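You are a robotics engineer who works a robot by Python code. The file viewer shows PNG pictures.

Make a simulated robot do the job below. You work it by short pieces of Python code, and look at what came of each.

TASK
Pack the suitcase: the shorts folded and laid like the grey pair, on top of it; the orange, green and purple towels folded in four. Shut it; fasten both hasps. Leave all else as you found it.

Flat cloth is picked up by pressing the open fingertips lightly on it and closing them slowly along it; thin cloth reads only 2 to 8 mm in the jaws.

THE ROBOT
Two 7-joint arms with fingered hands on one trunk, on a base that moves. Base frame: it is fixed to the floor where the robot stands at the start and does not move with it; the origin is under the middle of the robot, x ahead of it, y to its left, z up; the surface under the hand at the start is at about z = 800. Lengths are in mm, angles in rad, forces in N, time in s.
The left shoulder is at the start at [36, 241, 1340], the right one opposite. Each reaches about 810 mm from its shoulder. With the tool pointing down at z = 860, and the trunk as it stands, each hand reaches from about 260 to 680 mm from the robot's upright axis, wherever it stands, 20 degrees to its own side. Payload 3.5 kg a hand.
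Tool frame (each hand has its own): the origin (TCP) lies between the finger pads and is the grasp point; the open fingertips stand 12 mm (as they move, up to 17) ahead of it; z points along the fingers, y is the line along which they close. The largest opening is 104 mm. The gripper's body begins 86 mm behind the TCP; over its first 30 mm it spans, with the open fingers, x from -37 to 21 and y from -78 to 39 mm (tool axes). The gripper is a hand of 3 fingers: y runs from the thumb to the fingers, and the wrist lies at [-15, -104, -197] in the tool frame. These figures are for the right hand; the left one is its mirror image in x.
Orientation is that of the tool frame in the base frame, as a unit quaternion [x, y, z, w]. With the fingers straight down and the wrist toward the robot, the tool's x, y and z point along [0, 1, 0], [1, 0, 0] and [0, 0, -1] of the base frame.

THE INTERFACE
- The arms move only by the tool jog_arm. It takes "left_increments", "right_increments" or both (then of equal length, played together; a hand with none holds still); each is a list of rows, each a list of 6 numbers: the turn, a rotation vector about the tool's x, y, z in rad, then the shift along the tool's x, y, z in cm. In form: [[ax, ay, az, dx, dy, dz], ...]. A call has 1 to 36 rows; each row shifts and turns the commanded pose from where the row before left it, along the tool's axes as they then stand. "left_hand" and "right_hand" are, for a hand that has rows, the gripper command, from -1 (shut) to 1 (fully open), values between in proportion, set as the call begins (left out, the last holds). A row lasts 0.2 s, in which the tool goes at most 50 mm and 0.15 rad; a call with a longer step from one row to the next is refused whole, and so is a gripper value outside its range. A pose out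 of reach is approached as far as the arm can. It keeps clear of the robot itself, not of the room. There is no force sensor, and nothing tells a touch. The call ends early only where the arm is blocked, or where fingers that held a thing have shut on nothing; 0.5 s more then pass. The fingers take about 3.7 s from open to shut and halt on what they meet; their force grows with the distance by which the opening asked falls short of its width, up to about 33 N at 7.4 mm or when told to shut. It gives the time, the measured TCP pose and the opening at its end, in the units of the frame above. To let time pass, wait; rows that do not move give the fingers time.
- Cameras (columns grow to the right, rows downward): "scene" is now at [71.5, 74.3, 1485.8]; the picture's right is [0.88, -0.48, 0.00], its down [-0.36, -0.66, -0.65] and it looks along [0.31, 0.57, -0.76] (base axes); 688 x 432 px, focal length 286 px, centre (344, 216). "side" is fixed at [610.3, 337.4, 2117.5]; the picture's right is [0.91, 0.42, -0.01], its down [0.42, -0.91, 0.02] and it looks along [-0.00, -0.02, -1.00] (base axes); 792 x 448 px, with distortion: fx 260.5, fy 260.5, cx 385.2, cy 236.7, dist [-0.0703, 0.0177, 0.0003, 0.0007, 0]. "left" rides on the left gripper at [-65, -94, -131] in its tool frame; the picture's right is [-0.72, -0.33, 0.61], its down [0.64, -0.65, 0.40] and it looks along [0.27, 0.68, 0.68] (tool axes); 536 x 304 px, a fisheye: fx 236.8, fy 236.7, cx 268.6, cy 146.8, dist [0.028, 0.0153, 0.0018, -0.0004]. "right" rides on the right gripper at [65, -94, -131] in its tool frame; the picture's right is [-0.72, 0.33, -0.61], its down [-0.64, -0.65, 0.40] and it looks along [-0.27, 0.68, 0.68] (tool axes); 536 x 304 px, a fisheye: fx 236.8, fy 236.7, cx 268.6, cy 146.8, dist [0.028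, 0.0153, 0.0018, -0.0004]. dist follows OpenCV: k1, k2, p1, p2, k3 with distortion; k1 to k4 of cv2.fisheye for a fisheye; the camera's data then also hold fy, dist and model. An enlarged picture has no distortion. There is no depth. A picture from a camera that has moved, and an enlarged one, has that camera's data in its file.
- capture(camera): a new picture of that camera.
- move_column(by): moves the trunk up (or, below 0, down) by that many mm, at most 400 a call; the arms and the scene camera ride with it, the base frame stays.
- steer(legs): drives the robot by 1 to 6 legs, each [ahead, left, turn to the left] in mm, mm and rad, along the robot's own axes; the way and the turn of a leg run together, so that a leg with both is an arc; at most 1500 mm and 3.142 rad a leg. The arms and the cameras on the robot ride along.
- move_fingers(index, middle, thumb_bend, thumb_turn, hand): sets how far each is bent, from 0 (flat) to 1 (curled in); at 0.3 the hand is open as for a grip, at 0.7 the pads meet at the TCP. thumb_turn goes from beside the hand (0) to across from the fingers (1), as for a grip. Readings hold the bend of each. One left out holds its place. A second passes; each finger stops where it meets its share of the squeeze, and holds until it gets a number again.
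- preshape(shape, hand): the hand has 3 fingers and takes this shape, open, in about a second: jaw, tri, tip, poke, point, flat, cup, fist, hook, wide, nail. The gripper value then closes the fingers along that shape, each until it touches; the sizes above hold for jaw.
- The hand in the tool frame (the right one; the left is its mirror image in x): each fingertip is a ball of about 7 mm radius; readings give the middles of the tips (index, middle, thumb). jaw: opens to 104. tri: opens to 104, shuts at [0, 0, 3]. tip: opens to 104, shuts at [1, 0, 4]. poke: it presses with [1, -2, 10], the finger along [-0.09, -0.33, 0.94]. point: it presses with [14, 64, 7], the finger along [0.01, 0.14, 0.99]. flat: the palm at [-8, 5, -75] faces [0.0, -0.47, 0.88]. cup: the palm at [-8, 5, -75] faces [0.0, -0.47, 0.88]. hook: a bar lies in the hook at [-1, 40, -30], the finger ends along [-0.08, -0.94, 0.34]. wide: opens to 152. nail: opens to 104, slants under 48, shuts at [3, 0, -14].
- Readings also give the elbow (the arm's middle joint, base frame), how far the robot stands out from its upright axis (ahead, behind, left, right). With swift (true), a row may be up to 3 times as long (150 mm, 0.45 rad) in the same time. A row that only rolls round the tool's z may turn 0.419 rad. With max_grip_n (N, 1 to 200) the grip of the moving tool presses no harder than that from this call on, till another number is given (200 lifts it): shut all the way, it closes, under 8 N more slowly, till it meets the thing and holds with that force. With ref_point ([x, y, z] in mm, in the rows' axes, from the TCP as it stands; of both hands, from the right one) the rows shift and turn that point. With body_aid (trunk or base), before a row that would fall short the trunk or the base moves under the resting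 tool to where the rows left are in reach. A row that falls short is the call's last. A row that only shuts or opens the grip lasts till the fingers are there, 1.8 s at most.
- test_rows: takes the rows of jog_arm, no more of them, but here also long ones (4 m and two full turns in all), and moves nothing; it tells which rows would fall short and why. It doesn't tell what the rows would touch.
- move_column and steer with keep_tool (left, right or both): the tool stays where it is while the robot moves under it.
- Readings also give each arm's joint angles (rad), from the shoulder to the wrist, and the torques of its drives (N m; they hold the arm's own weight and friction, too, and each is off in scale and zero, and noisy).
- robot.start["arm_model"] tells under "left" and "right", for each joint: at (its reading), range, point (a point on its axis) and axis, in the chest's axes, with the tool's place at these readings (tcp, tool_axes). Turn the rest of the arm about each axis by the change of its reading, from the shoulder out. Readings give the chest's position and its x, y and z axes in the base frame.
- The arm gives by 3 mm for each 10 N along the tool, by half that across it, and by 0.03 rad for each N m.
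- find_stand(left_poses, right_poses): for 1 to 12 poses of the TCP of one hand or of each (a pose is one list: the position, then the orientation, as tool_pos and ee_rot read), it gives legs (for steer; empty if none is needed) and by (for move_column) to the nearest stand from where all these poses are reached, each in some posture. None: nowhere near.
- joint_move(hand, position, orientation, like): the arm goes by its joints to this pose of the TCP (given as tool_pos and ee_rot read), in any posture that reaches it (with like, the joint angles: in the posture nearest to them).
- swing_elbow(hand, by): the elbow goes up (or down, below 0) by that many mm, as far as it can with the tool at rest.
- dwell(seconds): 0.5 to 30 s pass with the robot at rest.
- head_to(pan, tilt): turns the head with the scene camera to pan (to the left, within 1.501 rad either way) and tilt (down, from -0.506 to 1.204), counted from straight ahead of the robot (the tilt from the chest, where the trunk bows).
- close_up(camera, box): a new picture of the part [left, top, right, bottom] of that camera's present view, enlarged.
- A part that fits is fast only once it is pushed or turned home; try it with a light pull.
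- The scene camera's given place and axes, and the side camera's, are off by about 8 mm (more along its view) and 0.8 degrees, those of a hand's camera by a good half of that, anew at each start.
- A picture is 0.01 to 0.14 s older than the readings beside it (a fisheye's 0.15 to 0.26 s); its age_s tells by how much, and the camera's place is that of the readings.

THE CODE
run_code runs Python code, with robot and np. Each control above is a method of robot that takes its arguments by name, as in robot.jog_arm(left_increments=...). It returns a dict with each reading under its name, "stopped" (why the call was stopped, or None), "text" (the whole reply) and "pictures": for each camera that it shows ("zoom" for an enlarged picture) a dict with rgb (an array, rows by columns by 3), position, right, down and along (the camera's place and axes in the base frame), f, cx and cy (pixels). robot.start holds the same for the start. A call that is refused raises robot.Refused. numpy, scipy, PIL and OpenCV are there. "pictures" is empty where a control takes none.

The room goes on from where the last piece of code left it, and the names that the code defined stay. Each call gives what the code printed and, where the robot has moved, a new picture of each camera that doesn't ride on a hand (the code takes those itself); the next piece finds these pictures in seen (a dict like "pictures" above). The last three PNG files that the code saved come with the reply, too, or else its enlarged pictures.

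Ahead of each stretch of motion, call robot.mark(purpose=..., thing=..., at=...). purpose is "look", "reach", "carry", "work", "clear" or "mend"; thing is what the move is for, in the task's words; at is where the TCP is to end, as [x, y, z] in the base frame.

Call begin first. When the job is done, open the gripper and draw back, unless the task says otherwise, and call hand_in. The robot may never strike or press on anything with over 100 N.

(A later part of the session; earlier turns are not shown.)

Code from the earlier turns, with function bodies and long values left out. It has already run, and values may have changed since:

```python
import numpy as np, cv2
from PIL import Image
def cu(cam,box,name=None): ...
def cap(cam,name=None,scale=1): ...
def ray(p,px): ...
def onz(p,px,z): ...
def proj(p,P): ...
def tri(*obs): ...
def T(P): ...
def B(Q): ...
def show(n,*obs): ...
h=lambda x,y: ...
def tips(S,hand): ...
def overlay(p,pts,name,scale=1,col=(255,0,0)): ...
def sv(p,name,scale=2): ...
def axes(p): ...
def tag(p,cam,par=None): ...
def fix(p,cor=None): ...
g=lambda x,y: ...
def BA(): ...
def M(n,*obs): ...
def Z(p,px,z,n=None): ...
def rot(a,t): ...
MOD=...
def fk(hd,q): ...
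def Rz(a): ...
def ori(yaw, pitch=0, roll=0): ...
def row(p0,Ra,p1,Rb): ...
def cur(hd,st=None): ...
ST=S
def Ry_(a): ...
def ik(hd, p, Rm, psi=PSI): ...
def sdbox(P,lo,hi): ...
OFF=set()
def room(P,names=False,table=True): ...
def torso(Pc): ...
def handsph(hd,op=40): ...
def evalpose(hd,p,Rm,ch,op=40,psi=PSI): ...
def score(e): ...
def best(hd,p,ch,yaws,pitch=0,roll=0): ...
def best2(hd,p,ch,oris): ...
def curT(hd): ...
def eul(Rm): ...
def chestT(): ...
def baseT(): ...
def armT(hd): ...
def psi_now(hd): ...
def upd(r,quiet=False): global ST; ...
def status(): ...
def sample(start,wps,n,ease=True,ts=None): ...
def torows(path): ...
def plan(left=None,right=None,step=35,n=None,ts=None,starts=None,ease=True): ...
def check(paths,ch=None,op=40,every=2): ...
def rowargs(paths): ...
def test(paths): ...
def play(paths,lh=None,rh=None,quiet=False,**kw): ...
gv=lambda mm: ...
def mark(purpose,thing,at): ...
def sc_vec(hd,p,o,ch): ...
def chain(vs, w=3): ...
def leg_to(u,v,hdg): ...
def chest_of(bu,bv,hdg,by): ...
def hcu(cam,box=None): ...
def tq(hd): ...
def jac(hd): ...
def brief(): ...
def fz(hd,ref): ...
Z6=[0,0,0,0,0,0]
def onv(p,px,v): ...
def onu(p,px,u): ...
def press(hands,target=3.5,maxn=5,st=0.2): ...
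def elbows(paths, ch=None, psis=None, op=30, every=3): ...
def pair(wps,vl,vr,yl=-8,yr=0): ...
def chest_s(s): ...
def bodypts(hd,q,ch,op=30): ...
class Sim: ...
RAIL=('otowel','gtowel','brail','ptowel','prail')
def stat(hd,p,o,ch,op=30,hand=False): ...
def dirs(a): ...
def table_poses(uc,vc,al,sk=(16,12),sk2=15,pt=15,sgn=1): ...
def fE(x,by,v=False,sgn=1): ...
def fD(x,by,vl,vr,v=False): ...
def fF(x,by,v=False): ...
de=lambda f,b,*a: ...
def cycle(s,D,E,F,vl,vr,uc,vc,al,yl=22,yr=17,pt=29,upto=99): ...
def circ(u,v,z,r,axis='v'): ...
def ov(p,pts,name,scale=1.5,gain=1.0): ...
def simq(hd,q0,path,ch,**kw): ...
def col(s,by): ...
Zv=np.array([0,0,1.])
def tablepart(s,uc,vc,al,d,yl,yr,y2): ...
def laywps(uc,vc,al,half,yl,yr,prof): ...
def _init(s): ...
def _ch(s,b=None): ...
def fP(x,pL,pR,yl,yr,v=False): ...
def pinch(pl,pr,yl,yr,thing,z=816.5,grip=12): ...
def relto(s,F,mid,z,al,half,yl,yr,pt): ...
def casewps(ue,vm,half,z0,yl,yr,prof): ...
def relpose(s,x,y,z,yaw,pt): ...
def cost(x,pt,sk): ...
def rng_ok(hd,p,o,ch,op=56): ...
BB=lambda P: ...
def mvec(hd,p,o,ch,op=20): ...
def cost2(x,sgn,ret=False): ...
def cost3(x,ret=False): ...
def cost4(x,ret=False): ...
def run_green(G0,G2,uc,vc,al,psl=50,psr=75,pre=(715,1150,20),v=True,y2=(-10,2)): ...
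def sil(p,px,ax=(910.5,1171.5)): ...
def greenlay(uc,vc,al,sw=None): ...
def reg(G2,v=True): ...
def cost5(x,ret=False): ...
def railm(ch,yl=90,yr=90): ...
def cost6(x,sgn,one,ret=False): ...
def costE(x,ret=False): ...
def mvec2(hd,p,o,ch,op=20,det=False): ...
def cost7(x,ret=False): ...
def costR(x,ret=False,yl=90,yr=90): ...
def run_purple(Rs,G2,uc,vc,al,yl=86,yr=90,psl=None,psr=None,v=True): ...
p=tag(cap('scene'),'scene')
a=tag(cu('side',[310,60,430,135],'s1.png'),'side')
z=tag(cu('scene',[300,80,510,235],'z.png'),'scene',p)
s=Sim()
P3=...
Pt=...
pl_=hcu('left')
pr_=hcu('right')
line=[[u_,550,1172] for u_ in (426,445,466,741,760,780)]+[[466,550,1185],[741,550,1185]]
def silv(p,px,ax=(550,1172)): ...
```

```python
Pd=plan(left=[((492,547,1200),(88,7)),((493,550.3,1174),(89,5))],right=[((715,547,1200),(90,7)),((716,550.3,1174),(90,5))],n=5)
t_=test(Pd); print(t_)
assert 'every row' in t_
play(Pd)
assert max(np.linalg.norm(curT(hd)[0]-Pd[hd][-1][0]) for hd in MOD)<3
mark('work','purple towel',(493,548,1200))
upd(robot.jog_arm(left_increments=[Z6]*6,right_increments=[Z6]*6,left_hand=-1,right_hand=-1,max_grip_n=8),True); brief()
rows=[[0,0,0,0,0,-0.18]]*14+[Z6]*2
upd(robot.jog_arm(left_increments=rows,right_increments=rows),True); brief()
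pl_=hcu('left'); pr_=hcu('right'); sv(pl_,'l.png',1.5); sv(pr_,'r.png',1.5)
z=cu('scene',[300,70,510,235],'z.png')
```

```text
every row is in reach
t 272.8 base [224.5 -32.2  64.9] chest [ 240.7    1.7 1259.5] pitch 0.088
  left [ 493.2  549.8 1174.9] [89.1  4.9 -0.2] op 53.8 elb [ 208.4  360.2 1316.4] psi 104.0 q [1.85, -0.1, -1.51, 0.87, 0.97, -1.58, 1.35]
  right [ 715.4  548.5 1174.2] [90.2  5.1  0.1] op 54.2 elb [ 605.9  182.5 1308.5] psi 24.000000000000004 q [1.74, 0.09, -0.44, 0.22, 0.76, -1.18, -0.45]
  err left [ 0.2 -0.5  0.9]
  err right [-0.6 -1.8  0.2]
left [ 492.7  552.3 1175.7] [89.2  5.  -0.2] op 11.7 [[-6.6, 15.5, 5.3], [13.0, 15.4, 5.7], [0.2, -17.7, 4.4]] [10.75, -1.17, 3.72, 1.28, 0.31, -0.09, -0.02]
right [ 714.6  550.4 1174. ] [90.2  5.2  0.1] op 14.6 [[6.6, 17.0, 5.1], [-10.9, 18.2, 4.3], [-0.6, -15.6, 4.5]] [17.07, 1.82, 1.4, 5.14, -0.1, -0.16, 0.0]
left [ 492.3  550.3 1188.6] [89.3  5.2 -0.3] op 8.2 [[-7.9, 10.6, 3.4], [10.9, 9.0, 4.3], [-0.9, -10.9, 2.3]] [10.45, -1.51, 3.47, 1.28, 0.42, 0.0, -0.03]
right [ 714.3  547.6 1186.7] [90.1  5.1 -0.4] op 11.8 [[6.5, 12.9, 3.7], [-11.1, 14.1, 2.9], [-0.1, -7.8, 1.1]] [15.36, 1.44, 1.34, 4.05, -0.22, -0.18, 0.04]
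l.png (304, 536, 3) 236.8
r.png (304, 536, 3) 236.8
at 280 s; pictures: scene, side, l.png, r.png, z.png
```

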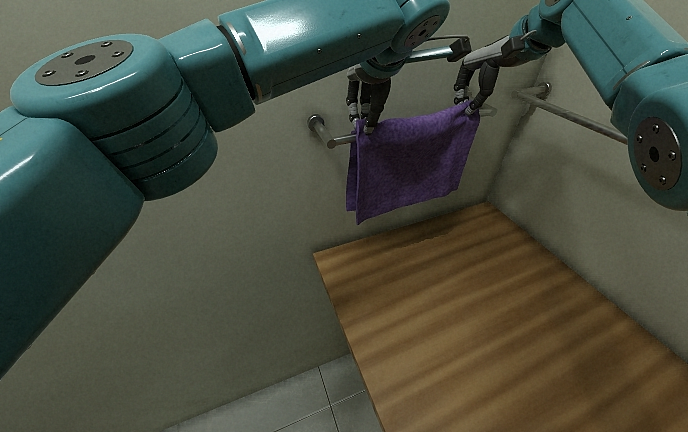

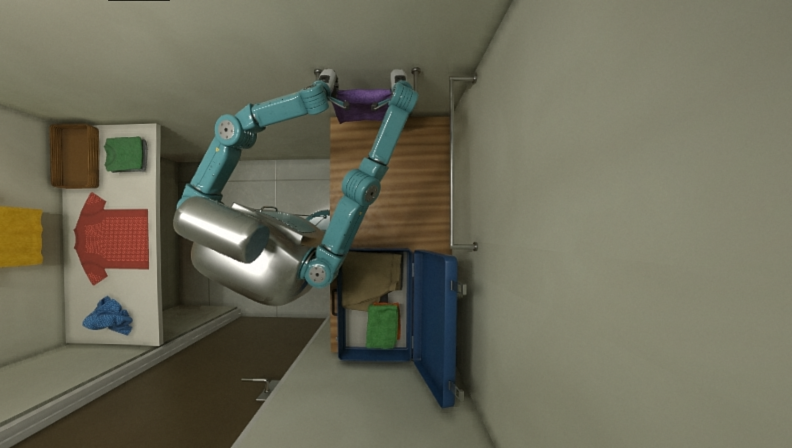

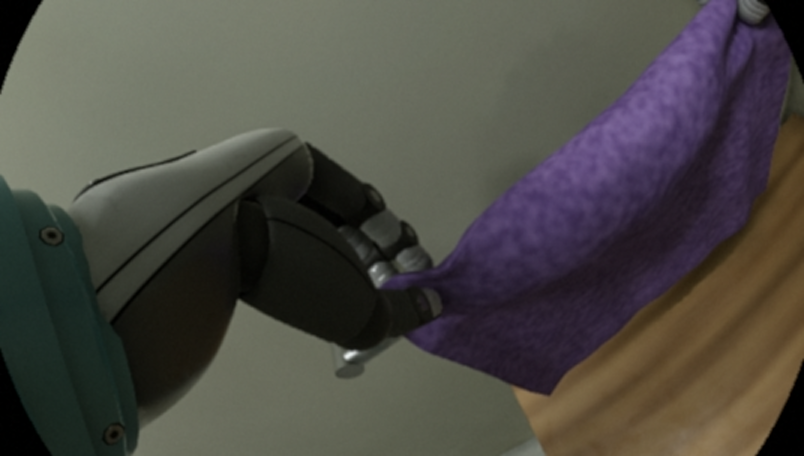

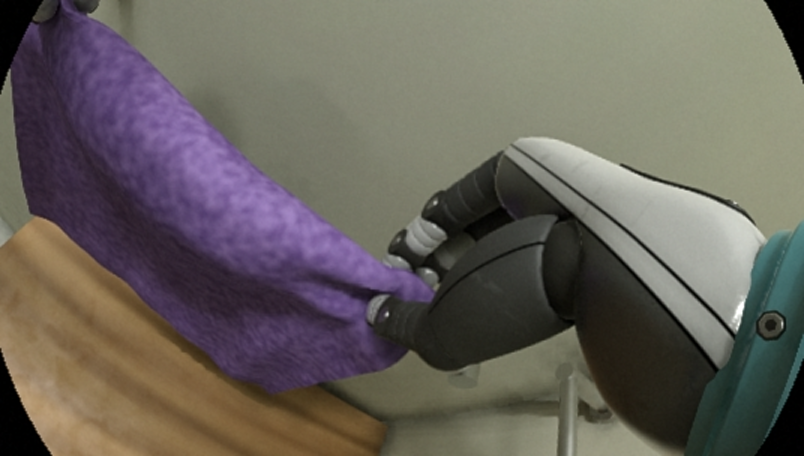

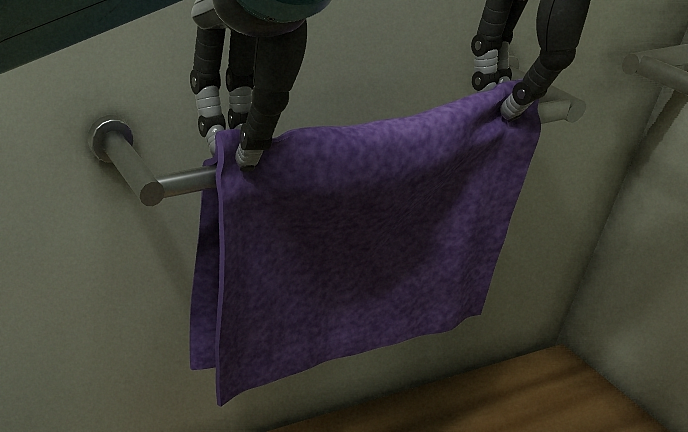

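```python
print(ST['text'][:500]); status()
UC,VC,AL=598,352,74
s=Sim(); cl=curT('left')[0]; cr=curT('right')[0]
W=laywps(UC,VC,AL,110.5,0,0,[(50,520,27),(35,400,25),(-5,240,22)])
Pa=s.arms('draw',left=[((492.5,549,1201),(89.3,8))],right=[((714.3,548,1200),(90,8))],op=10,ign=RAIL,n=6,ease=False)
Pb=s.arms('lift',left=[((492,542,1252),(88,14)),((489,490,1312),(84,22))]+W['left'],right=[((714,541,1252),(90,14)),((711,485,1312),(86,22))]+W['right'],op=10,ign=RAIL,step=28)
print(test(Pa))
```

```text
time_s: 278.4
left_tool_pos: [216.1, 706.1, 1188.6]
left_ee_rot: [-0.208, 0.977, 0.045, -0.007]
left_opening: 8.2
left_shape: jaw
left_bend: [0.67, 0.68, 0.66, 1.0]
left_fingertips: [[-7.9, 10.6, 3.4], [10.9, 9.0, 4.3], [-0.9, -10.9, 2.3]]
left_joint angles: [1.871, -0.11, -1.497, 0.848, 0.974, -1.587, 1.33]
left_joint torques: [10.45, -1.51, 3.47, 1.28, 0.42, 0.0, -0.03]
left_elbow: [40.0, 413.0, 1323.0]
right_tool_pos: [418.7, 796.7, 1186.7]
right_ee_rot: [-0.215, 0.976, 0.044, -0.006]
right_o
t 278.4 base [224.4 -32.2  64.9] chest [ 240.3    1.9 1260.3] pitch 0.088
  left [ 492.3  550.3 1188.6] [89.3  5.2 -0.3] op 8.2 elb [ 209.1  358.  1322.9] psi 104.0 q [1.87, -0.11, -1.5, 0.85, 0.97, -1.59, 1.33]
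  right [ 714.3  547.6 1186.7] [90.1  5.1 -0.4] op 11.8 elb [ 603.6  182.  1317.2] psi 24.000000000000004 q [1.77, 0.08, -0.44, 0.21, 0.75, -1.19, -0.44]
draw:
   left  arm 158 wallL[6]@0 | hand 43 ppost1[5]@0 | self 34 | jm 0.29 j2 | end [ 493.  549. 1201.] [89.  8. -0.] psi 104
   right arm 161 wallL[6]@0 | hand 42 ppost2[5]@0 | self 70 | jm -0.10 j4 | end [ 714.  548. 1200.] [90.  8.  0.] psi 24 | arms apart 45
lift:
   left  arm 149 ptowel[6]@34 | hand 50 ppost1[5]@0 | self 32 | jm 0.24 j6 | end [ 524.  495. 1043.] [74. 22. -0.] psi 112
   right arm 77 lid1[3]@27 | hand 49 ppost2[5]@0 | self 82 | jm 0.18 j4 | end [ 736.  434. 1043.] [74. 22.  0.] psi 28 | arms apart 42
every row is in reach
at 280 s; pictures: scene, side
```

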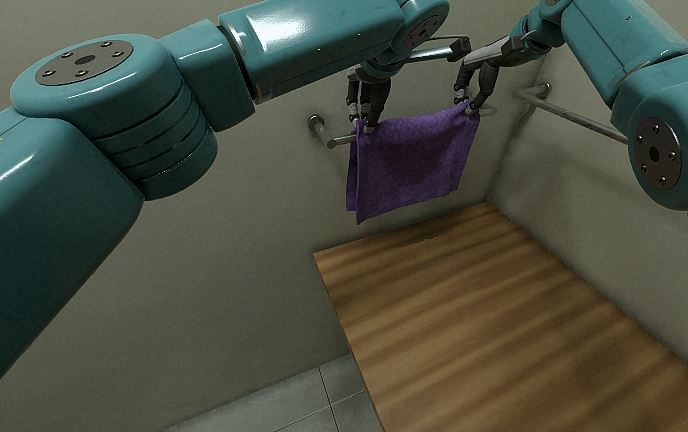

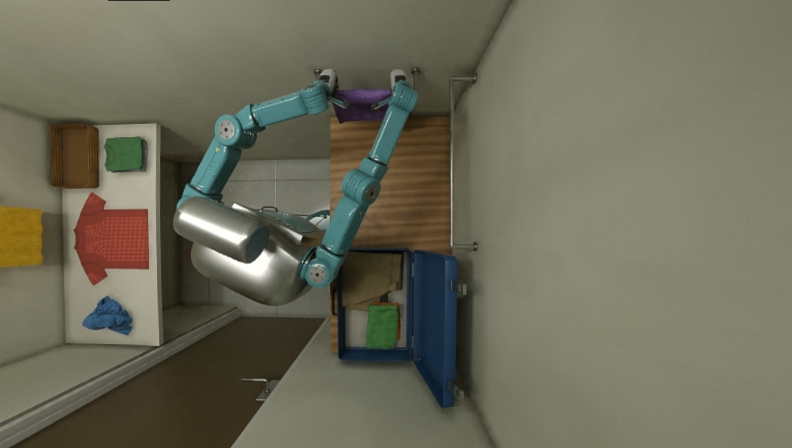

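```python
print([l for l in ST['text'].split('\n') if ':' not in l[:28] or 'row' in l][:5])
play(Pa,quiet=True); brief()
gap=lambda hd: ST[hd+'_fingertips'][0][1]-ST[hd+'_fingertips'][2][1]
print(gap('left'),gap('right'))
s=Sim()
Pb=s.arms('lift',left=[((492,542,1252),(88,14)),((489,490,1312),(84,22))]+W['left'],right=[((714,541,1252),(90,14)),((711,485,1312),(86,22))]+W['right'],op=10,ign=RAIL,step=28)
t_=test(Pb); print(t_,len(Pb['left']))
pl_=hcu('left'); pr_=hcu('right'); sv(pl_,'l.png',1.5); sv(pr_,'r.png',1.5)
z=cu('scene',[300,70,510,235],'z.png')
```

```text
['right hand out of reach, approached as far as the arm can: row 7 (row 7: the arm is stretched; short by 3.0 mm and 0.0 rad)', "left joints allow a turn about the tool's z of: [1.571, -0.349]", "right joints allow a turn about the tool's z of: [1.047, 0.0]", 'trunk travel left (down, up): [-354.0, 400.0]']
left [ 494.1  547.7 1199.6] [88.9  7.5  0.4] op 7.2 [[-5.8, 7.8, 4.0], [10.1, 8.5, 3.3], [-0.5, -9.4, 1.9]] [11.66, 1.36, 3.71, 0.12, -0.63, 0.2, -0.01]
right [ 713.7  548.  1197.8] [90.1  7.9  0. ] op 11.2 [[6.3, 12.7, 3.1], [-11.6, 13.6, 3.0], [-0.1, -7.8, 1.1]] [18.16, 1.89, 2.7, 5.5, 0.23, 0.71, 0.12]
17.2 20.5
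lift:
   left  arm 149 ptowel[6]@34 | hand 51 ppost1[5]@0 | self 32 | jm 0.26 j6 | end [ 524.  495. 1043.] [74. 22. -0.] psi 116
   right arm 48 lid2[3]@24 | hand 48 ppost2[5]@0 | self 84 | jm 0.19 j4 | end [ 736.  434. 1043.] [74. 22.  0.] psi 40 | arms apart 42
every row is in reach 35
l.png (304, 536, 3) 236.8
r.png (304, 536, 3) 236.8
at 282 s; pictures: scene, side, l.png, r.png, z.png
```

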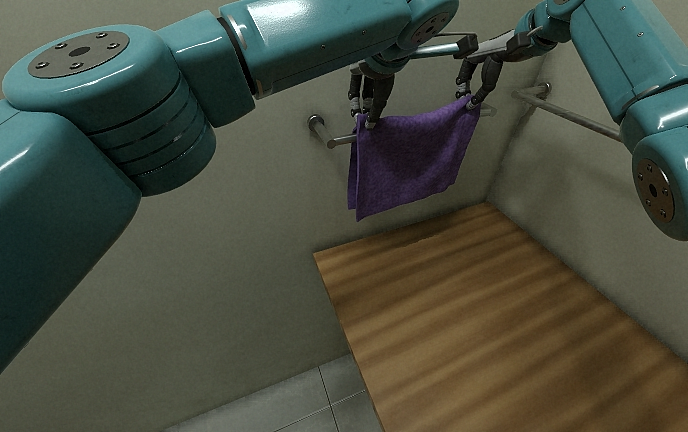

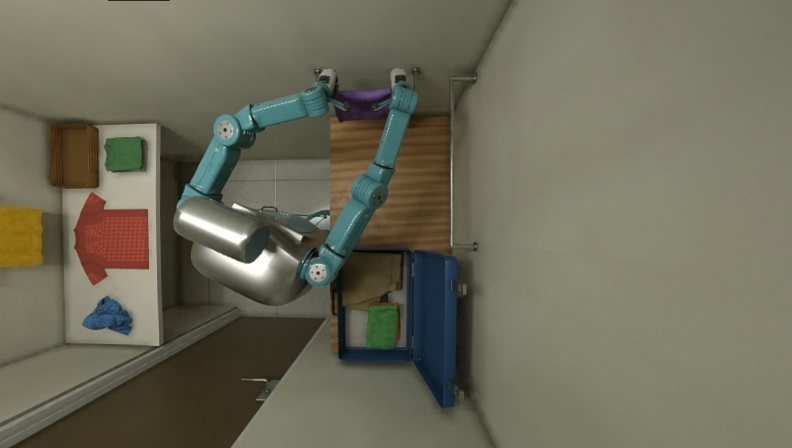

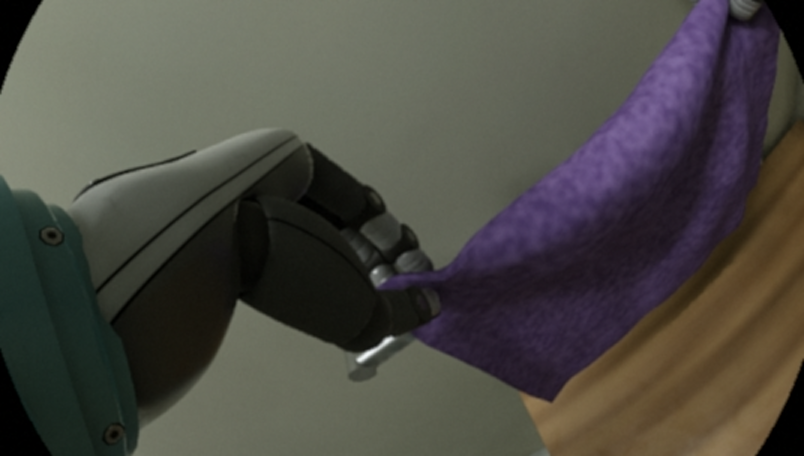

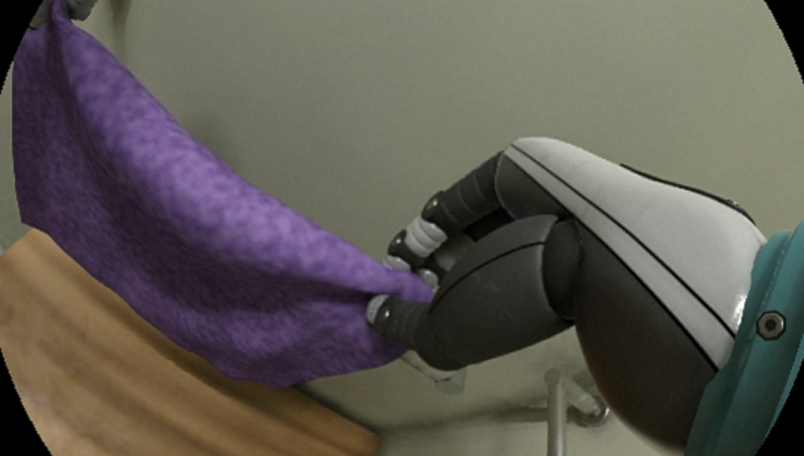

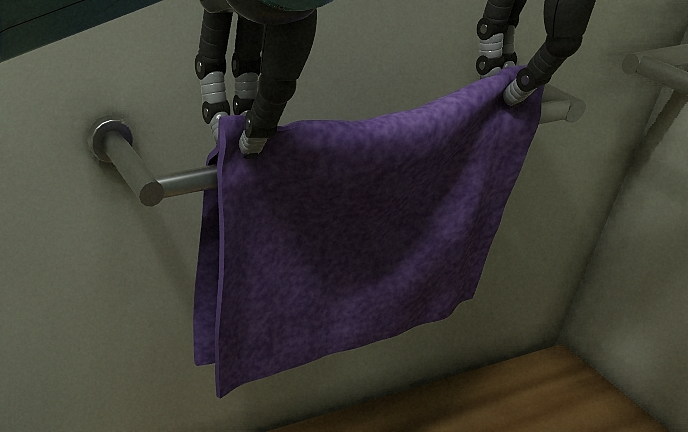

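```python
HALF=112
W=laywps(UC,VC,AL,HALF,0,0,[(50,520,27),(35,400,25),(-5,240,22)])
s=Sim(); s.v=False
Pb=s.arms('lift',left=[((492,542,1252),(88,14)),((488,490,1312),(84,22))]+W['left'],right=[((715.5,541,1252),(90,14)),((712,485,1312),(86,22))]+W['right'],op=10,ign=RAIL,step=28)
print([round(np.linalg.norm(l[0]-r[0])) for l,r in zip(Pb['left'],Pb['right'])][::3])
mark('carry','purple towel',(465,285,827))
play(Pb,max_grip_n=11); brief(); OFF.add('ptowel')
pl_=hcu('left'); pr_=hcu('right'); sv(pl_,'l.png',1.5); sv(pr_,'r.png',1.5)
z=cu('scene',[300,140,510,305],'z.png')
```

```text
[220, 222, 223, 224, 225, 218, 224, 226, 224, 224, 224, 224]
t 289.7 base [224.4 -32.2  64.9] chest [ 240.8    1.7 1260.7] pitch 0.088
  left [ 522.7  494.5 1043.8] [74.  22.3  0. ] op 5.8 elb [ 192.   378.2 1250.4] psi 116.00000000000001 q [1.65, -0.03, -1.81, 1.38, 0.56, -1.44, 1.77]
  right [ 737.6  433.4 1042.6] [73.9 21.7 -0. ] op 10.6 elb [ 689.4   10.1 1074.9] psi 40.0 q [0.75, 0.61, -0.41, 1.7, 0.54, -1.07, 0.31]
  err left [ 0.1 -0.8  0.8]
  err right [-0.3 -0.2 -0.4]
left [ 522.7  494.5 1043.8] [74.  22.3  0. ] op 5.8 [[-4.9, 7.8, 4.0], [10.1, 8.5, 3.3], [-1.0, -10.6, 2.0]] [11.34, -0.96, 4.92, -0.28, -0.73, -0.16, 0.0]
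right [ 737.6  433.4 1042.6] [73.9 21.7 -0. ] op 10.6 [[5.8, 10.7, 2.9], [-10.4, 12.0, 2.5], [-0.3, -6.2, 1.4]] [12.83, 5.06, 5.72, 4.73, -0.25, 0.96, 0.08]
l.png (304, 536, 3) 236.8
r.png (304, 536, 3) 236.8
at 290 s; pictures: scene, side, l.png, r.png, z.png
```

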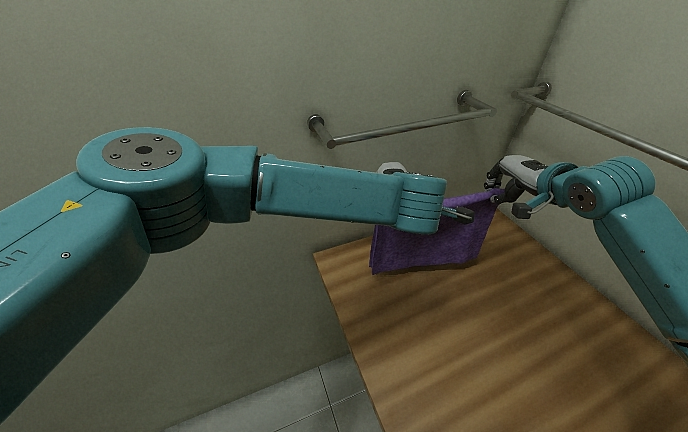

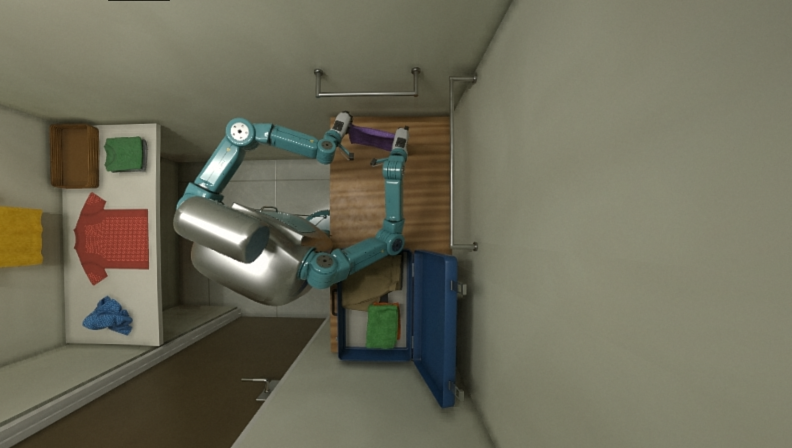

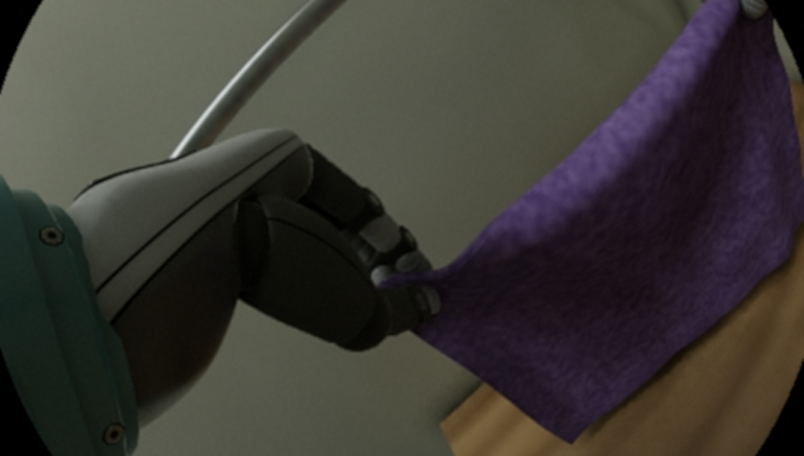

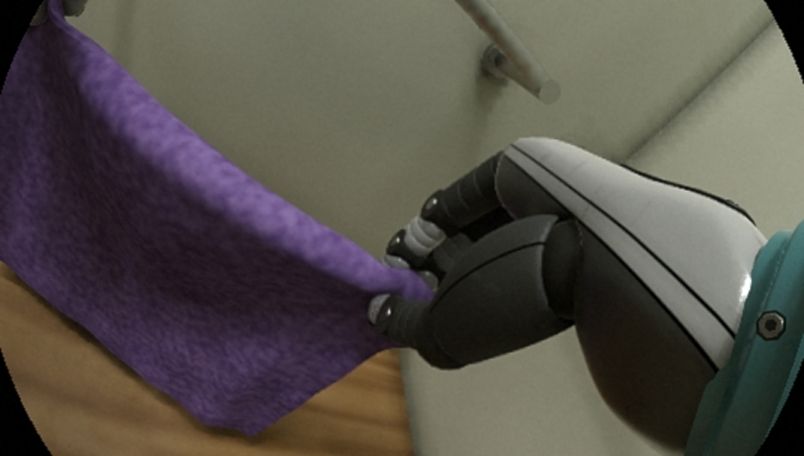

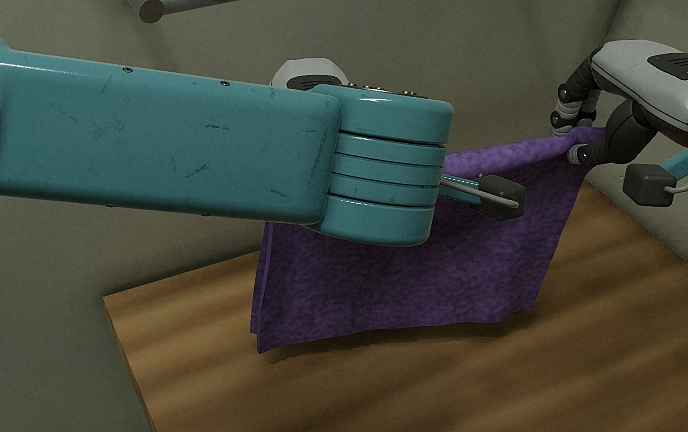

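```python
p=tag(cap('scene'),'scene'); z=tag(z,'scene',p)
M('front-left',(z,(259,353)),(pl_,g(573,443)))
M('front-right',(z,(531,310)),(pr_,g(255,436)))
c1=Z(z,(251,333),820,'back-left at 820')
s=Sim()
P6=s.arms('lay2',**laywps(UC,VC,AL,HALF,0,0,[(-30,228,21),(-22,211,20),(22,197,20),(66,185,19),(117,150,19),(176,92,18),(220,24,17)]),op=10,step=20)
print(len(P6['left']),test(P6))
```

```text
front-left [499.4 488.7 823.7] [1.1, 1.1]
front-right [764.9 426.1 835.8] [0.8, 0.8]
back-left at 820 [503.9 514.3 820. ]
lay2:
   left  arm 130 prail[6]@3 | hand 38 prail[3]@2 | self 10 | jm 0.16 j2 | end [461. 279. 827.] [74. 17. -0.] psi 108
   right arm 42 cL[5]@25 | hand 84 prail[3]@3 | self 125 | jm 0.41 j4 | end [676. 217. 827.] [74. 17.  0.] psi 52 | arms apart 44
26 every row is in reach
at 290 s; pictures: scene, side
```

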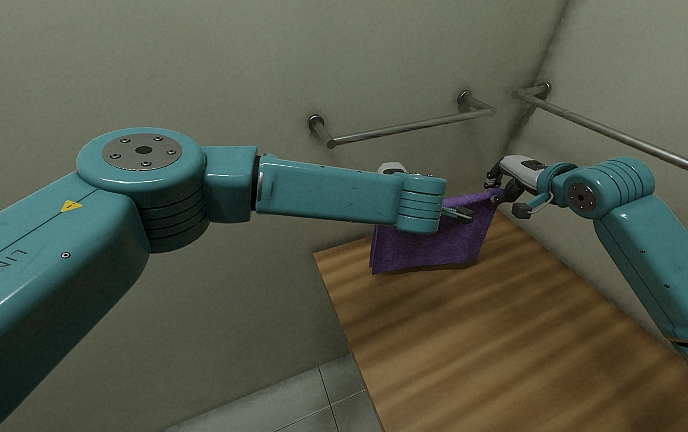

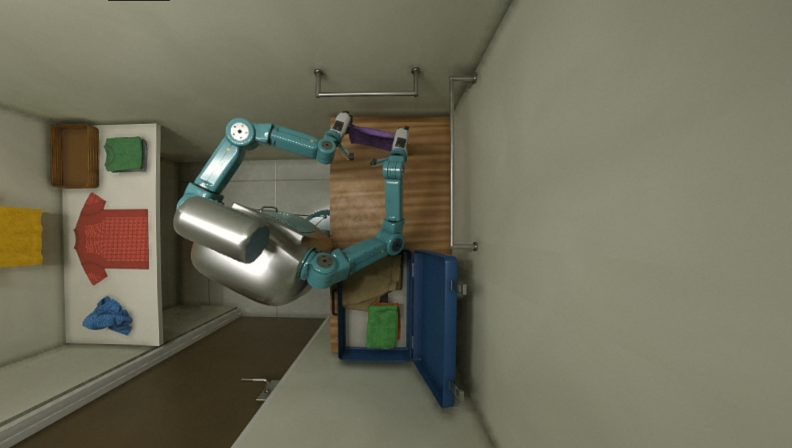

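```python
play(P6); brief()
a=tag(cu('side',[325,115,425,215],'s1.png'),'side')
pl_=hcu('left'); pr_=hcu('right'); sv(pl_,'l.png',1.5); sv(pr_,'r.png',1.5)
```

```text
t 296.5 base [224.5 -32.2  64.9] chest [ 240.8    1.7 1260.3] pitch 0.088
  left [460.1 279.2 826.3] [73.9 16.9  0.2] op 5.8 elb [ 146.6  242.3 1005.7] psi 64.0 q [0.65, -0.08, -1.59, 1.51, -0.37, -1.73, 1.67]
  right [675.4 217.8 827.1] [73.9 17.2  0.1] op 9.0 elb [ 624.1 -212.9 1034.9] psi 48.00000000000001 q [-0.26, 0.73, -0.17, 2.02, 0.21, -0.58, 0.48]
  err left [-0.5  0.1 -0.7]
  err right [-0.5  0.5  0.1]
left [460.1 279.2 826.3] [73.9 16.9  0.2] op 5.8 [[-4.9, 7.8, 4.0], [10.1, 8.5, 3.3], [-1.0, -10.6, 2.0]] [5.81, -7.95, 2.67, 5.04, -0.76, 0.04, 0.07]
right [675.4 217.8 827.1] [73.9 17.2  0.1] op 9.0 [[7.2, 9.9, 2.1], [-10.8, 11.1, 2.9], [-0.3, -6.2, 1.4]] [3.43, 6.98, 4.67, 5.48, -0.12, 0.7, 0.1]
l.png (304, 536, 3) 236.8
r.png (304, 536, 3) 236.8
at 297 s; pictures: scene, side, s1.png, l.png, r.png
```

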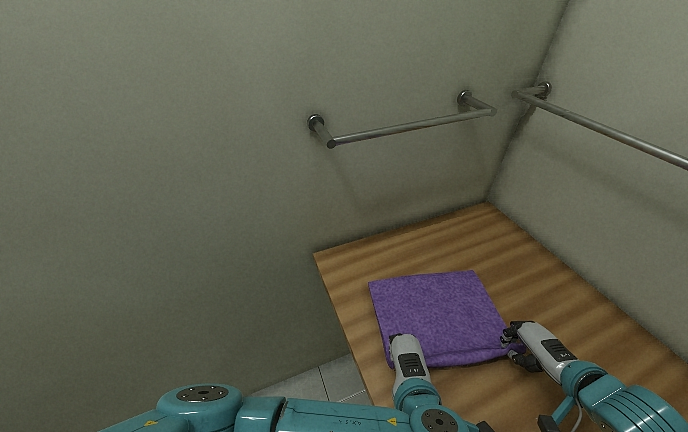

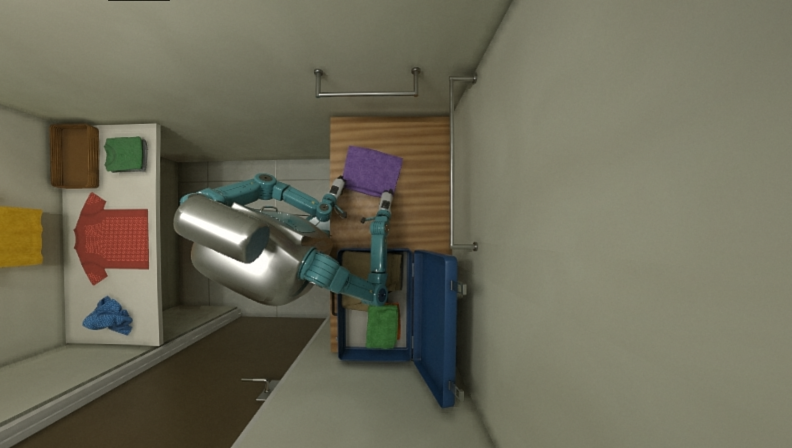

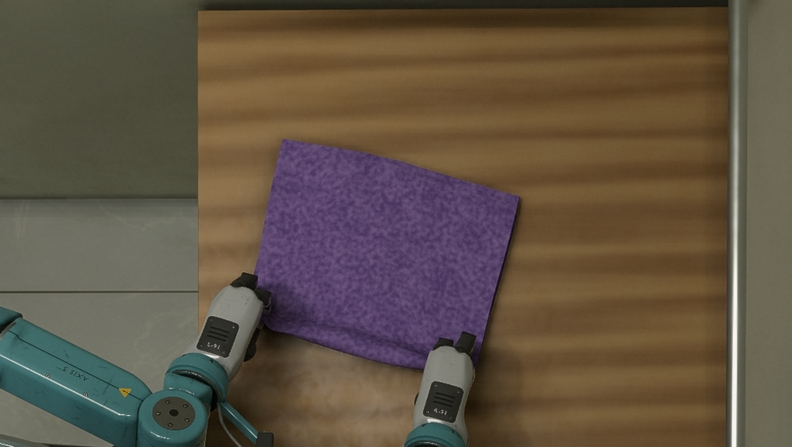

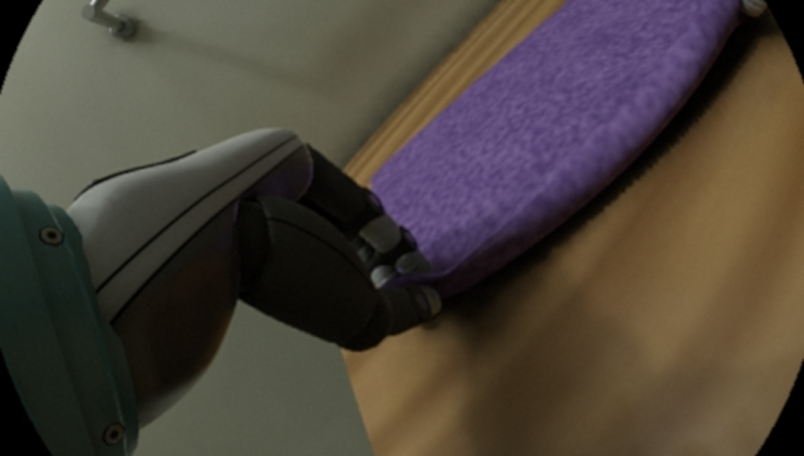

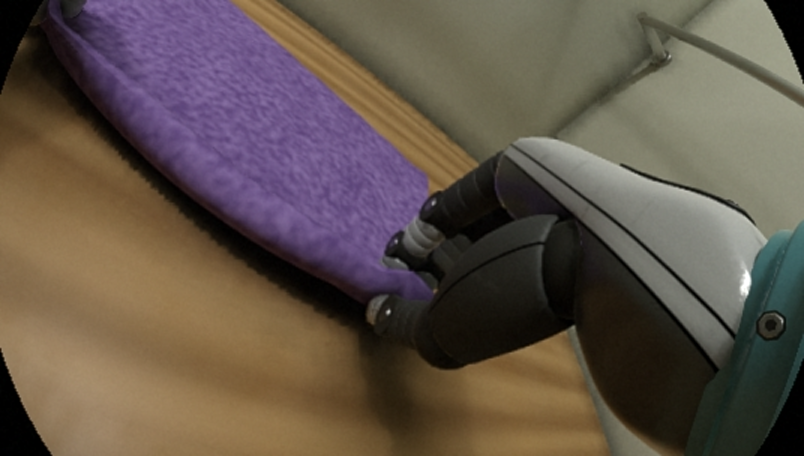

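```python
TLc=Z(a,(283,139),807,'far left'); TRc=Z(a,(520,197),807,'far right'); Z(a,(257,265),807,'left near'); Z(a,(486,335),807,'right near')
z=tag(cu('scene',[350,255,530,375],'z.png'),'scene',tag(cap('scene'),'scene'))
a_,b_=dirs(76); mid=(TLc+TRc)/2; mid[2]=0
pl=mid-a_*40; pr=mid-a_*203; print(pl,pr)
def cost8(x,ret=False):
    ch=chest_of(*x,-80)
    m={'left':np.minimum(mvec('left',pl+Zv*817,(-20,0),ch,66),mvec('left',pl+Zv*950-a_*10,(-20,8),ch,66)),'right':np.minimum(mvec('right',pr+Zv*817,(-8,0),ch,66),mvec('right',pr+Zv*950-a_*10,(-8,8),ch,66))}
    if ret: return {k:v.round() for k,v in m.items()}
    return -min(m['left'][4:9].max(),m['right'][4:8].max(),45)+0.02*np.hypot(x[0]-210,x[1]+25)
x=de(cost8,[(60,235),(-60,230),(-20,55)]); print(x.round(),cost8(x,True))
for x in ((180,15,33),(150,40,30),(130,60,25),(150,100,20),(120,0,30)): print(x,cost8(x,True))
```

```text
far left [482.  481.9 807. ]
far right [752.3 415.1 807. ]
left near [452. 339. 807.]
right near [714.1 258.8 807. ]
[607.4 409.7   0. ] [568.  251.5   0. ]
[63. 88. 16.] {'left': array([38., 38., 38., 38., 38., 33., 23., 15.,  8.,  3.,  1.,  2.,  5.,
       10., -1.]), 'right': array([-47., -30., -12.,   2.,  13.,  23.,  32.,  39.,  44.,  48.,  50.,
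        49.,  47.,  40.,  29.])}
(180, 15, 33) {'left': array([ 38.,  38.,  38.,  38.,  38.,  38.,  38.,  33.,  26.,  21.,  18.,
        18.,  20.,  23., -32.]), 'right': array([-57., -34., -17., -12., -26., -35., -40., -38., -31., -20.,  -4.,
        15.,  37.,  51.,  37.])}
(150, 40, 30) {'left': array([ 38.,  38.,  38.,  38.,  38.,  38.,  36.,  28.,  20.,  15.,  12.,
        12.,  14.,  18., -52.]), 'right': array([-51., -28., -10.,  -1., -15., -24., -28., -26., -20.,  -9.,   7.,
        26.,  47.,  59.,  38.])}
(130, 60, 25) {'left': array([38., 38., 38., 38., 38., 38., 30., 21., 13.,  7.,  5.,  5.,  7.,
       12.,  6.]), 'right': array([-47., -28., -11.,   7.,  -0.,  -9., -13., -11.,  -5.,   5.,  19.,
        37.,  57.,  56.,  38.])}
(150, 100, 20) {'left': array([ 38.,  38.,  38.,  38.,  38.,  31.,  11.,  -7., -20., -27., -28.,
       -23., -12., -17., -13.]), 'right': array([-75., -48., -14.,   6.,  -6., -15., -20., -20., -14.,  -4.,  11.,
        29.,  50.,  56.,  38.])}
(120, 0, 30) {'left': array([ 38.,  38.,  38.,  38.,  38.,  38.,  38.,  38.,  36.,  32.,  31.,
        31.,  32.,  14., -41.]), 'right': array([-49., -32., -14.,   3.,   9.,   2.,  -1.,   1.,   7.,  16.,  30.,
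        46.,  50.,  43.,  31.])}
at 297 s; pictures: z.png
```

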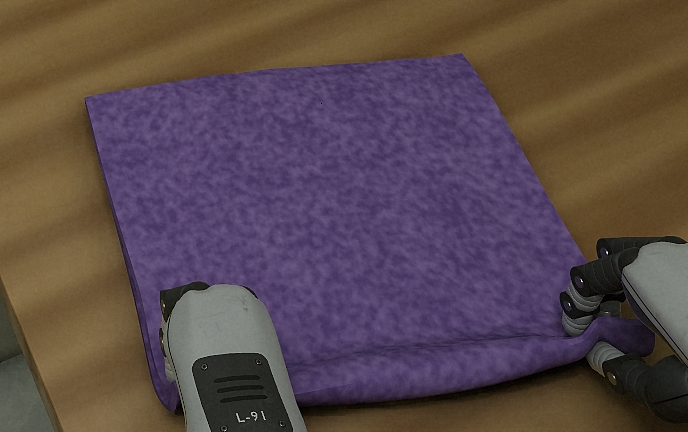

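```python
p=tag(cap('scene'),'scene')
z=tag(cu('scene',[355,268,425,330]),'scene',p); Image.fromarray(np.clip(z['rgb']*1.8,0,255).astype(np.uint8)).save('z.png')
a1=tag(cu('side',[340,140,410,180]),'side'); Image.fromarray(np.clip(a1['rgb']*1.6,0,255).astype(np.uint8)).save('s1.png')
```

```text
at 297 s; pictures: z.png, s1.png
```

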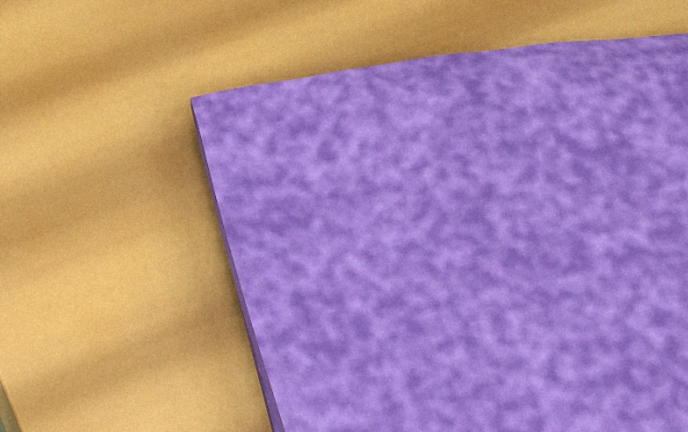

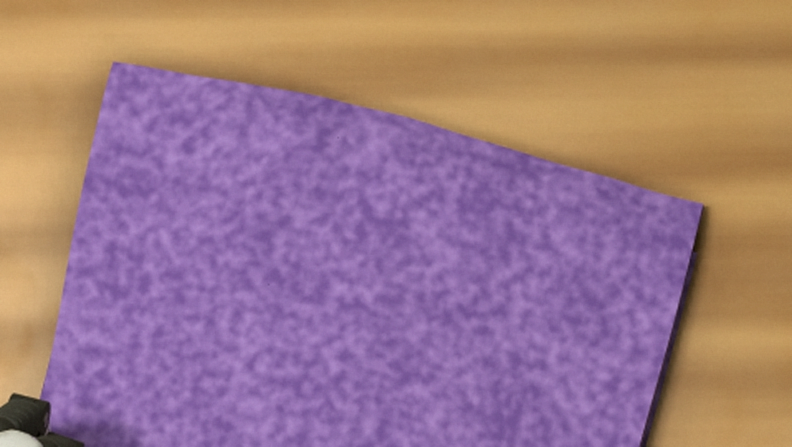

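```python
YL,YR=-20,-7
def pur2(G2,psr=None,v=True):
    s=Sim(); s.v=v; cl=s.pose('left')[0]; cr=s.pose('right')[0]
    s.arms('let go',left=[(cl-a_*18+Zv*14,(74,13)),(cl-a_*12+Zv*50,(68,10)),(cl+Zv*85+a_*70+b_*45,(50,6))],right=[(cr-a_*18+Zv*14,(74,13)),(cr-a_*12+Zv*50,(70,10)),(cr+Zv*95+a_*45+b_*55,(54,8))],op=30)
    if psr: s.swing('right',psr)
    s.base('turn',G2,66)
    s.arms('down',left=[(pl+Zv*880+[-5,-10,0],(YL+6,0)),(pl+Zv*817,(YL,0))],right=[(pr+Zv*885+[0,-35,0],(YR+4,0)),(pr+Zv*817,(YR,0))],op=66)
    s.arms('lift',left=[(pl+Zv*880,(YL,3)),(pl+Zv*965+[4,-6,0],(YL+4,11)),relpose(s,545,45,1068,-8,26)],right=[(pr+Zv*880,(YR,3)),(pr+Zv*965+[10,-6,0],(YR+4,11)),relpose(s,545,-119,1068,6,26)],op=10)
    return s
for G2 in ((85,70,20),(70,40,22),(100,110,12)):
    print(G2); s=pur2(G2)
```

```text
(85, 70, 20)
let go:
   left  arm 137 cL[6]@0 | hand 132 cL[9]@1 | self 4 | jm 0.19 j6 | end [433. 357. 911.] [50.  6.  0.] psi 72
   right arm 34 cL[3]@6 | hand 97 cL[0]@1 | self 110 | jm 0.22 j4 | end [633. 275. 922.] [54.  8.  0.] psi 36 | arms apart 45
turn:
   left  arm 126 wallL[3]@14 | hand 179 cL[9]@14 | self 80 | jm 0.53 j6 | end [508. 199. 911.] [5. 6. 0.] psi 72
   right arm 17 cF[3]@8 | hand 19 cL[8]@14 | self 110 | jm 0.27 j4 | end [591.  -0. 922.] [9. 8. 0.] psi 36 | arms apart 53
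down:
   left  arm 51 wallL[3]@6 | hand 124 prail[0]@9 | self 80 | jm 0.53 j6 | end [607. 410. 817.] [-20.  -0.   0.] psi 76
   right arm 66 cL[3]@9 | hand 19 cL[8]@0 | self 7 | jm 0.27 j4 | end [568. 252. 817.] [-7. -0.  0.] psi 44 | arms apart 8
lift:
   left  arm 15 prail[5]@5 | hand 69 prail[0]@6 | self 104 | jm 0.47 j4 | end [ 582.  299. 1068.] [12. 26.  0.] psi 72
   right arm 72 cL[3]@1 | hand 210 prail[9]@5 | self 11 | jm 0.16 j6 | end [ 638.  145. 1068.] [26. 26.  0.] psi 59 | arms apart 8
(70, 40, 22)
let go:
   left  arm 137 cL[6]@0 | hand 132 cL[9]@1 | self 4 | jm 0.19 j6 | end [433. 357. 911.] [50.  6.  0.] psi 72
   right arm 34 cL[3]@6 | hand 97 cL[0]@1 | self 110 | jm 0.22 j4 | end [633. 275. 922.] [54.  8.  0.] psi 36 | arms apart 45
turn:
   left  arm 151 wallL[3]@14 | hand 169 cL[9]@14 | self 80 | jm 0.53 j6 | end [488. 183. 911.] [7. 6. 0.] psi 72
   right arm 17 cF[3]@8 | hand 8 cL[8]@14 | self 110 | jm 0.27 j4 | end [578. -13. 922.] [11.  8.  0.] psi 36 | arms apart 53
down:
   left  arm 64 prail[5]@10 | hand 125 prail[0]@10 | self 80 | jm 0.36 j4 | end [607. 410. 817.] [-20.  -0.   0.] psi 72
   right arm 68 cF[3]@5 | hand 8 cL[8]@0 | self 5 | jm 0.23 j2 | end [568. 252. 817.] [-7. -0.  0.] psi 48 | arms apart 8
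lift:
   left  arm 28 prail[5]@5 | hand 69 prail[0]@5 | self 84 | jm 0.36 j4 | end [ 559.  286. 1068.] [14. 26.  0.] psi 68
   right arm 92 cL[3]@1 | hand 210 prail[9]@5 | self 7 | jm 0.20 j6 | end [ 620.  134. 1068.] [28. 26.  0.] psi 68 | arms apart 8
(100, 110, 12)
let go:
   left  arm 137 cL[6]@0 | hand 132 cL[9]@1 | self 4 | jm 0.19 j6 | end [433. 357. 911.] [50.  6.  0.] psi 72
   right arm 34 cL[3]@6 | hand 97 cL[0]@1 | self 110 | jm 0.22 j4 | end [633. 275. 922.] [54.  8.  0.] psi 36 | arms apart 45
turn:
   left  arm 97 prail[3]@14 | hand 173 cL[9]@14 | self 80 | jm 0.53 j6 | end [537. 178. 911.] [-3.  6.  0.] psi 72
   right arm 17 cF[3]@8 | hand 4 cL[8]@14 | self 110 | jm 0.27 j4 | end [591. -30. 922.] [1. 8. 0.] psi 36 | arms apart 53
down:
   left  arm -6 wallL[3]@9 | hand 124 prail[0]@9 | self 80 | jm 0.53 j6 | end [607. 410. 817.] [-20.  -0.   0.] psi 88
   right arm 68 cL[3]@10 | hand 4 cL[8]@0 | self 7 | jm 0.27 j4 | end [568. 252. 817.] [-7. -0.  0.] psi 52 | arms apart 8
lift:
   left  arm -33 wallL[3]@6 | hand 67 prail[0]@6 | self 115 | jm 0.45 j4 | end [ 624.  267. 1068.] [ 4. 26.  0.] psi 80
   right arm 72 cL[3]@0 | hand 185 lid1[5]@13 | self 10 | jm 0.15 j6 | end [ 658.  107. 1068.] [18. 26.  0.] psi 64 | arms apart 8
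at 297 s; pictures: none, as the robot has not moved
```

```python
G2=(76,45,23)
s=Sim(); cl=curT('left')[0]; cr=curT('right')[0]
P0=s.arms('open',left=[(cl-a_*3+Zv*1,(74,16)),(cl-a_*18+Zv*12,(73,13))],right=[(cr-a_*3+Zv*1,(74,16)),(cr-a_*18+Zv*12,(74,13))],n=6,ease=False)
P1=s.arms('up',left=[(cl-a_*14+Zv*45,(68,11)),(cl+Zv*115+a_*85+b_*55,(44,8))],right=[(cr-a_*14+Zv*45,(70,11)),(cr+Zv*135+a_*55+b_*85,(50,10))],op=66)
s.base('turn',G2,66)
mark('clear','purple towel',P1['left'][-1][0])
play(P0,lh=gv(30),rh=gv(30),quiet=True)
P1=plan(left=[(cl-a_*14+Zv*45,(68,11)),(cl+Zv*115+a_*85+b_*55,(44,8))],right=[(cr-a_*14+Zv*45,(70,11)),(cr+Zv*135+a_*55+b_*85,(50,10))])
play(P1,lh=gv(66),rh=gv(66))
s=Sim(); s.base('turn',G2,66)
if s.worst>20:
    mark('reach','purple towel',pl+Zv*817)
    upd(robot.steer(legs=[leg_to(*G2)]))
a=tag(cu('side',[325,115,425,215],'s1.png'),'side')
```

```text
open:
   left  arm 137 cL[6]@0 | hand 133 cL[9]@6 | self 4 | jm 0.20 j6 | end [456. 262. 838.] [73. 13. -0.] psi 72
   right arm 41 cL[5]@0 | hand 100 cL[0]@6 | self 149 | jm 0.40 j4 | end [671. 200. 839.] [74. 13.  0.] psi 56 | arms apart 45
up:
   left  arm 143 cL[6]@0 | hand 133 cL[9]@0 | self 10 | jm 0.19 j6 | end [427. 375. 941.] [44.  8.  0.] psi 80
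   right arm 14 cL[3]@7 | hand 100 cL[0]@0 | self 94 | jm 0.16 j4 | end [606. 292. 962.] [50. 10.  0.] psi 32 | arms apart 43
turn:
   left  arm 109 wallL[3]@14 | hand 191 prail[3]@0 | self 100 | jm 0.53 j4 | end [499. 213. 941.] [2. 8. 0.] psi 80
   right arm 14 cF[3]@9 | hand 68 cL[8]@14 | self 94 | jm 0.22 j4 | end [576.  31. 962.] [ 8. 10.  0.] psi 32 | arms apart 43
t 300.3 base [224.4 -32.3  64.9] chest [ 240.7    1.8 1260. ] pitch 0.088
  left [427.3 375.3 941.9] [43.8  8.2 -0.2] op 62.9 elb [  53.7  359.6 1072.1] psi 72.0 q [0.94, 0.36, -1.29, 1.99, 0.26, -1.41, 1.05]
  right [605.5 291.8 962.5] [50.4  9.9 -0.3] op 66.6 elb [593.5 -47.1 985.1] psi 32.0 q [0.3, 0.38, -0.46, 2.29, -0.13, -1.71, 0.74]
  err left [-0.   0.3  0.6]
  err right [-0.7  0.1  0.4]
turn:
   left  arm 124 wallL[3]@14 | hand 190 prail[3]@0 | self 92 | jm 0.52 j4 | end [499. 213. 942.] [ 2.  8. -0.] psi 72
   right arm 11 cF[3]@9 | hand 69 cL[8]@14 | self 90 | jm 0.22 j4 | end [576.  32. 963.] [ 8. 10. -0.] psi 32 | arms apart 44
at 300 s; pictures: scene, side, s1.png
```

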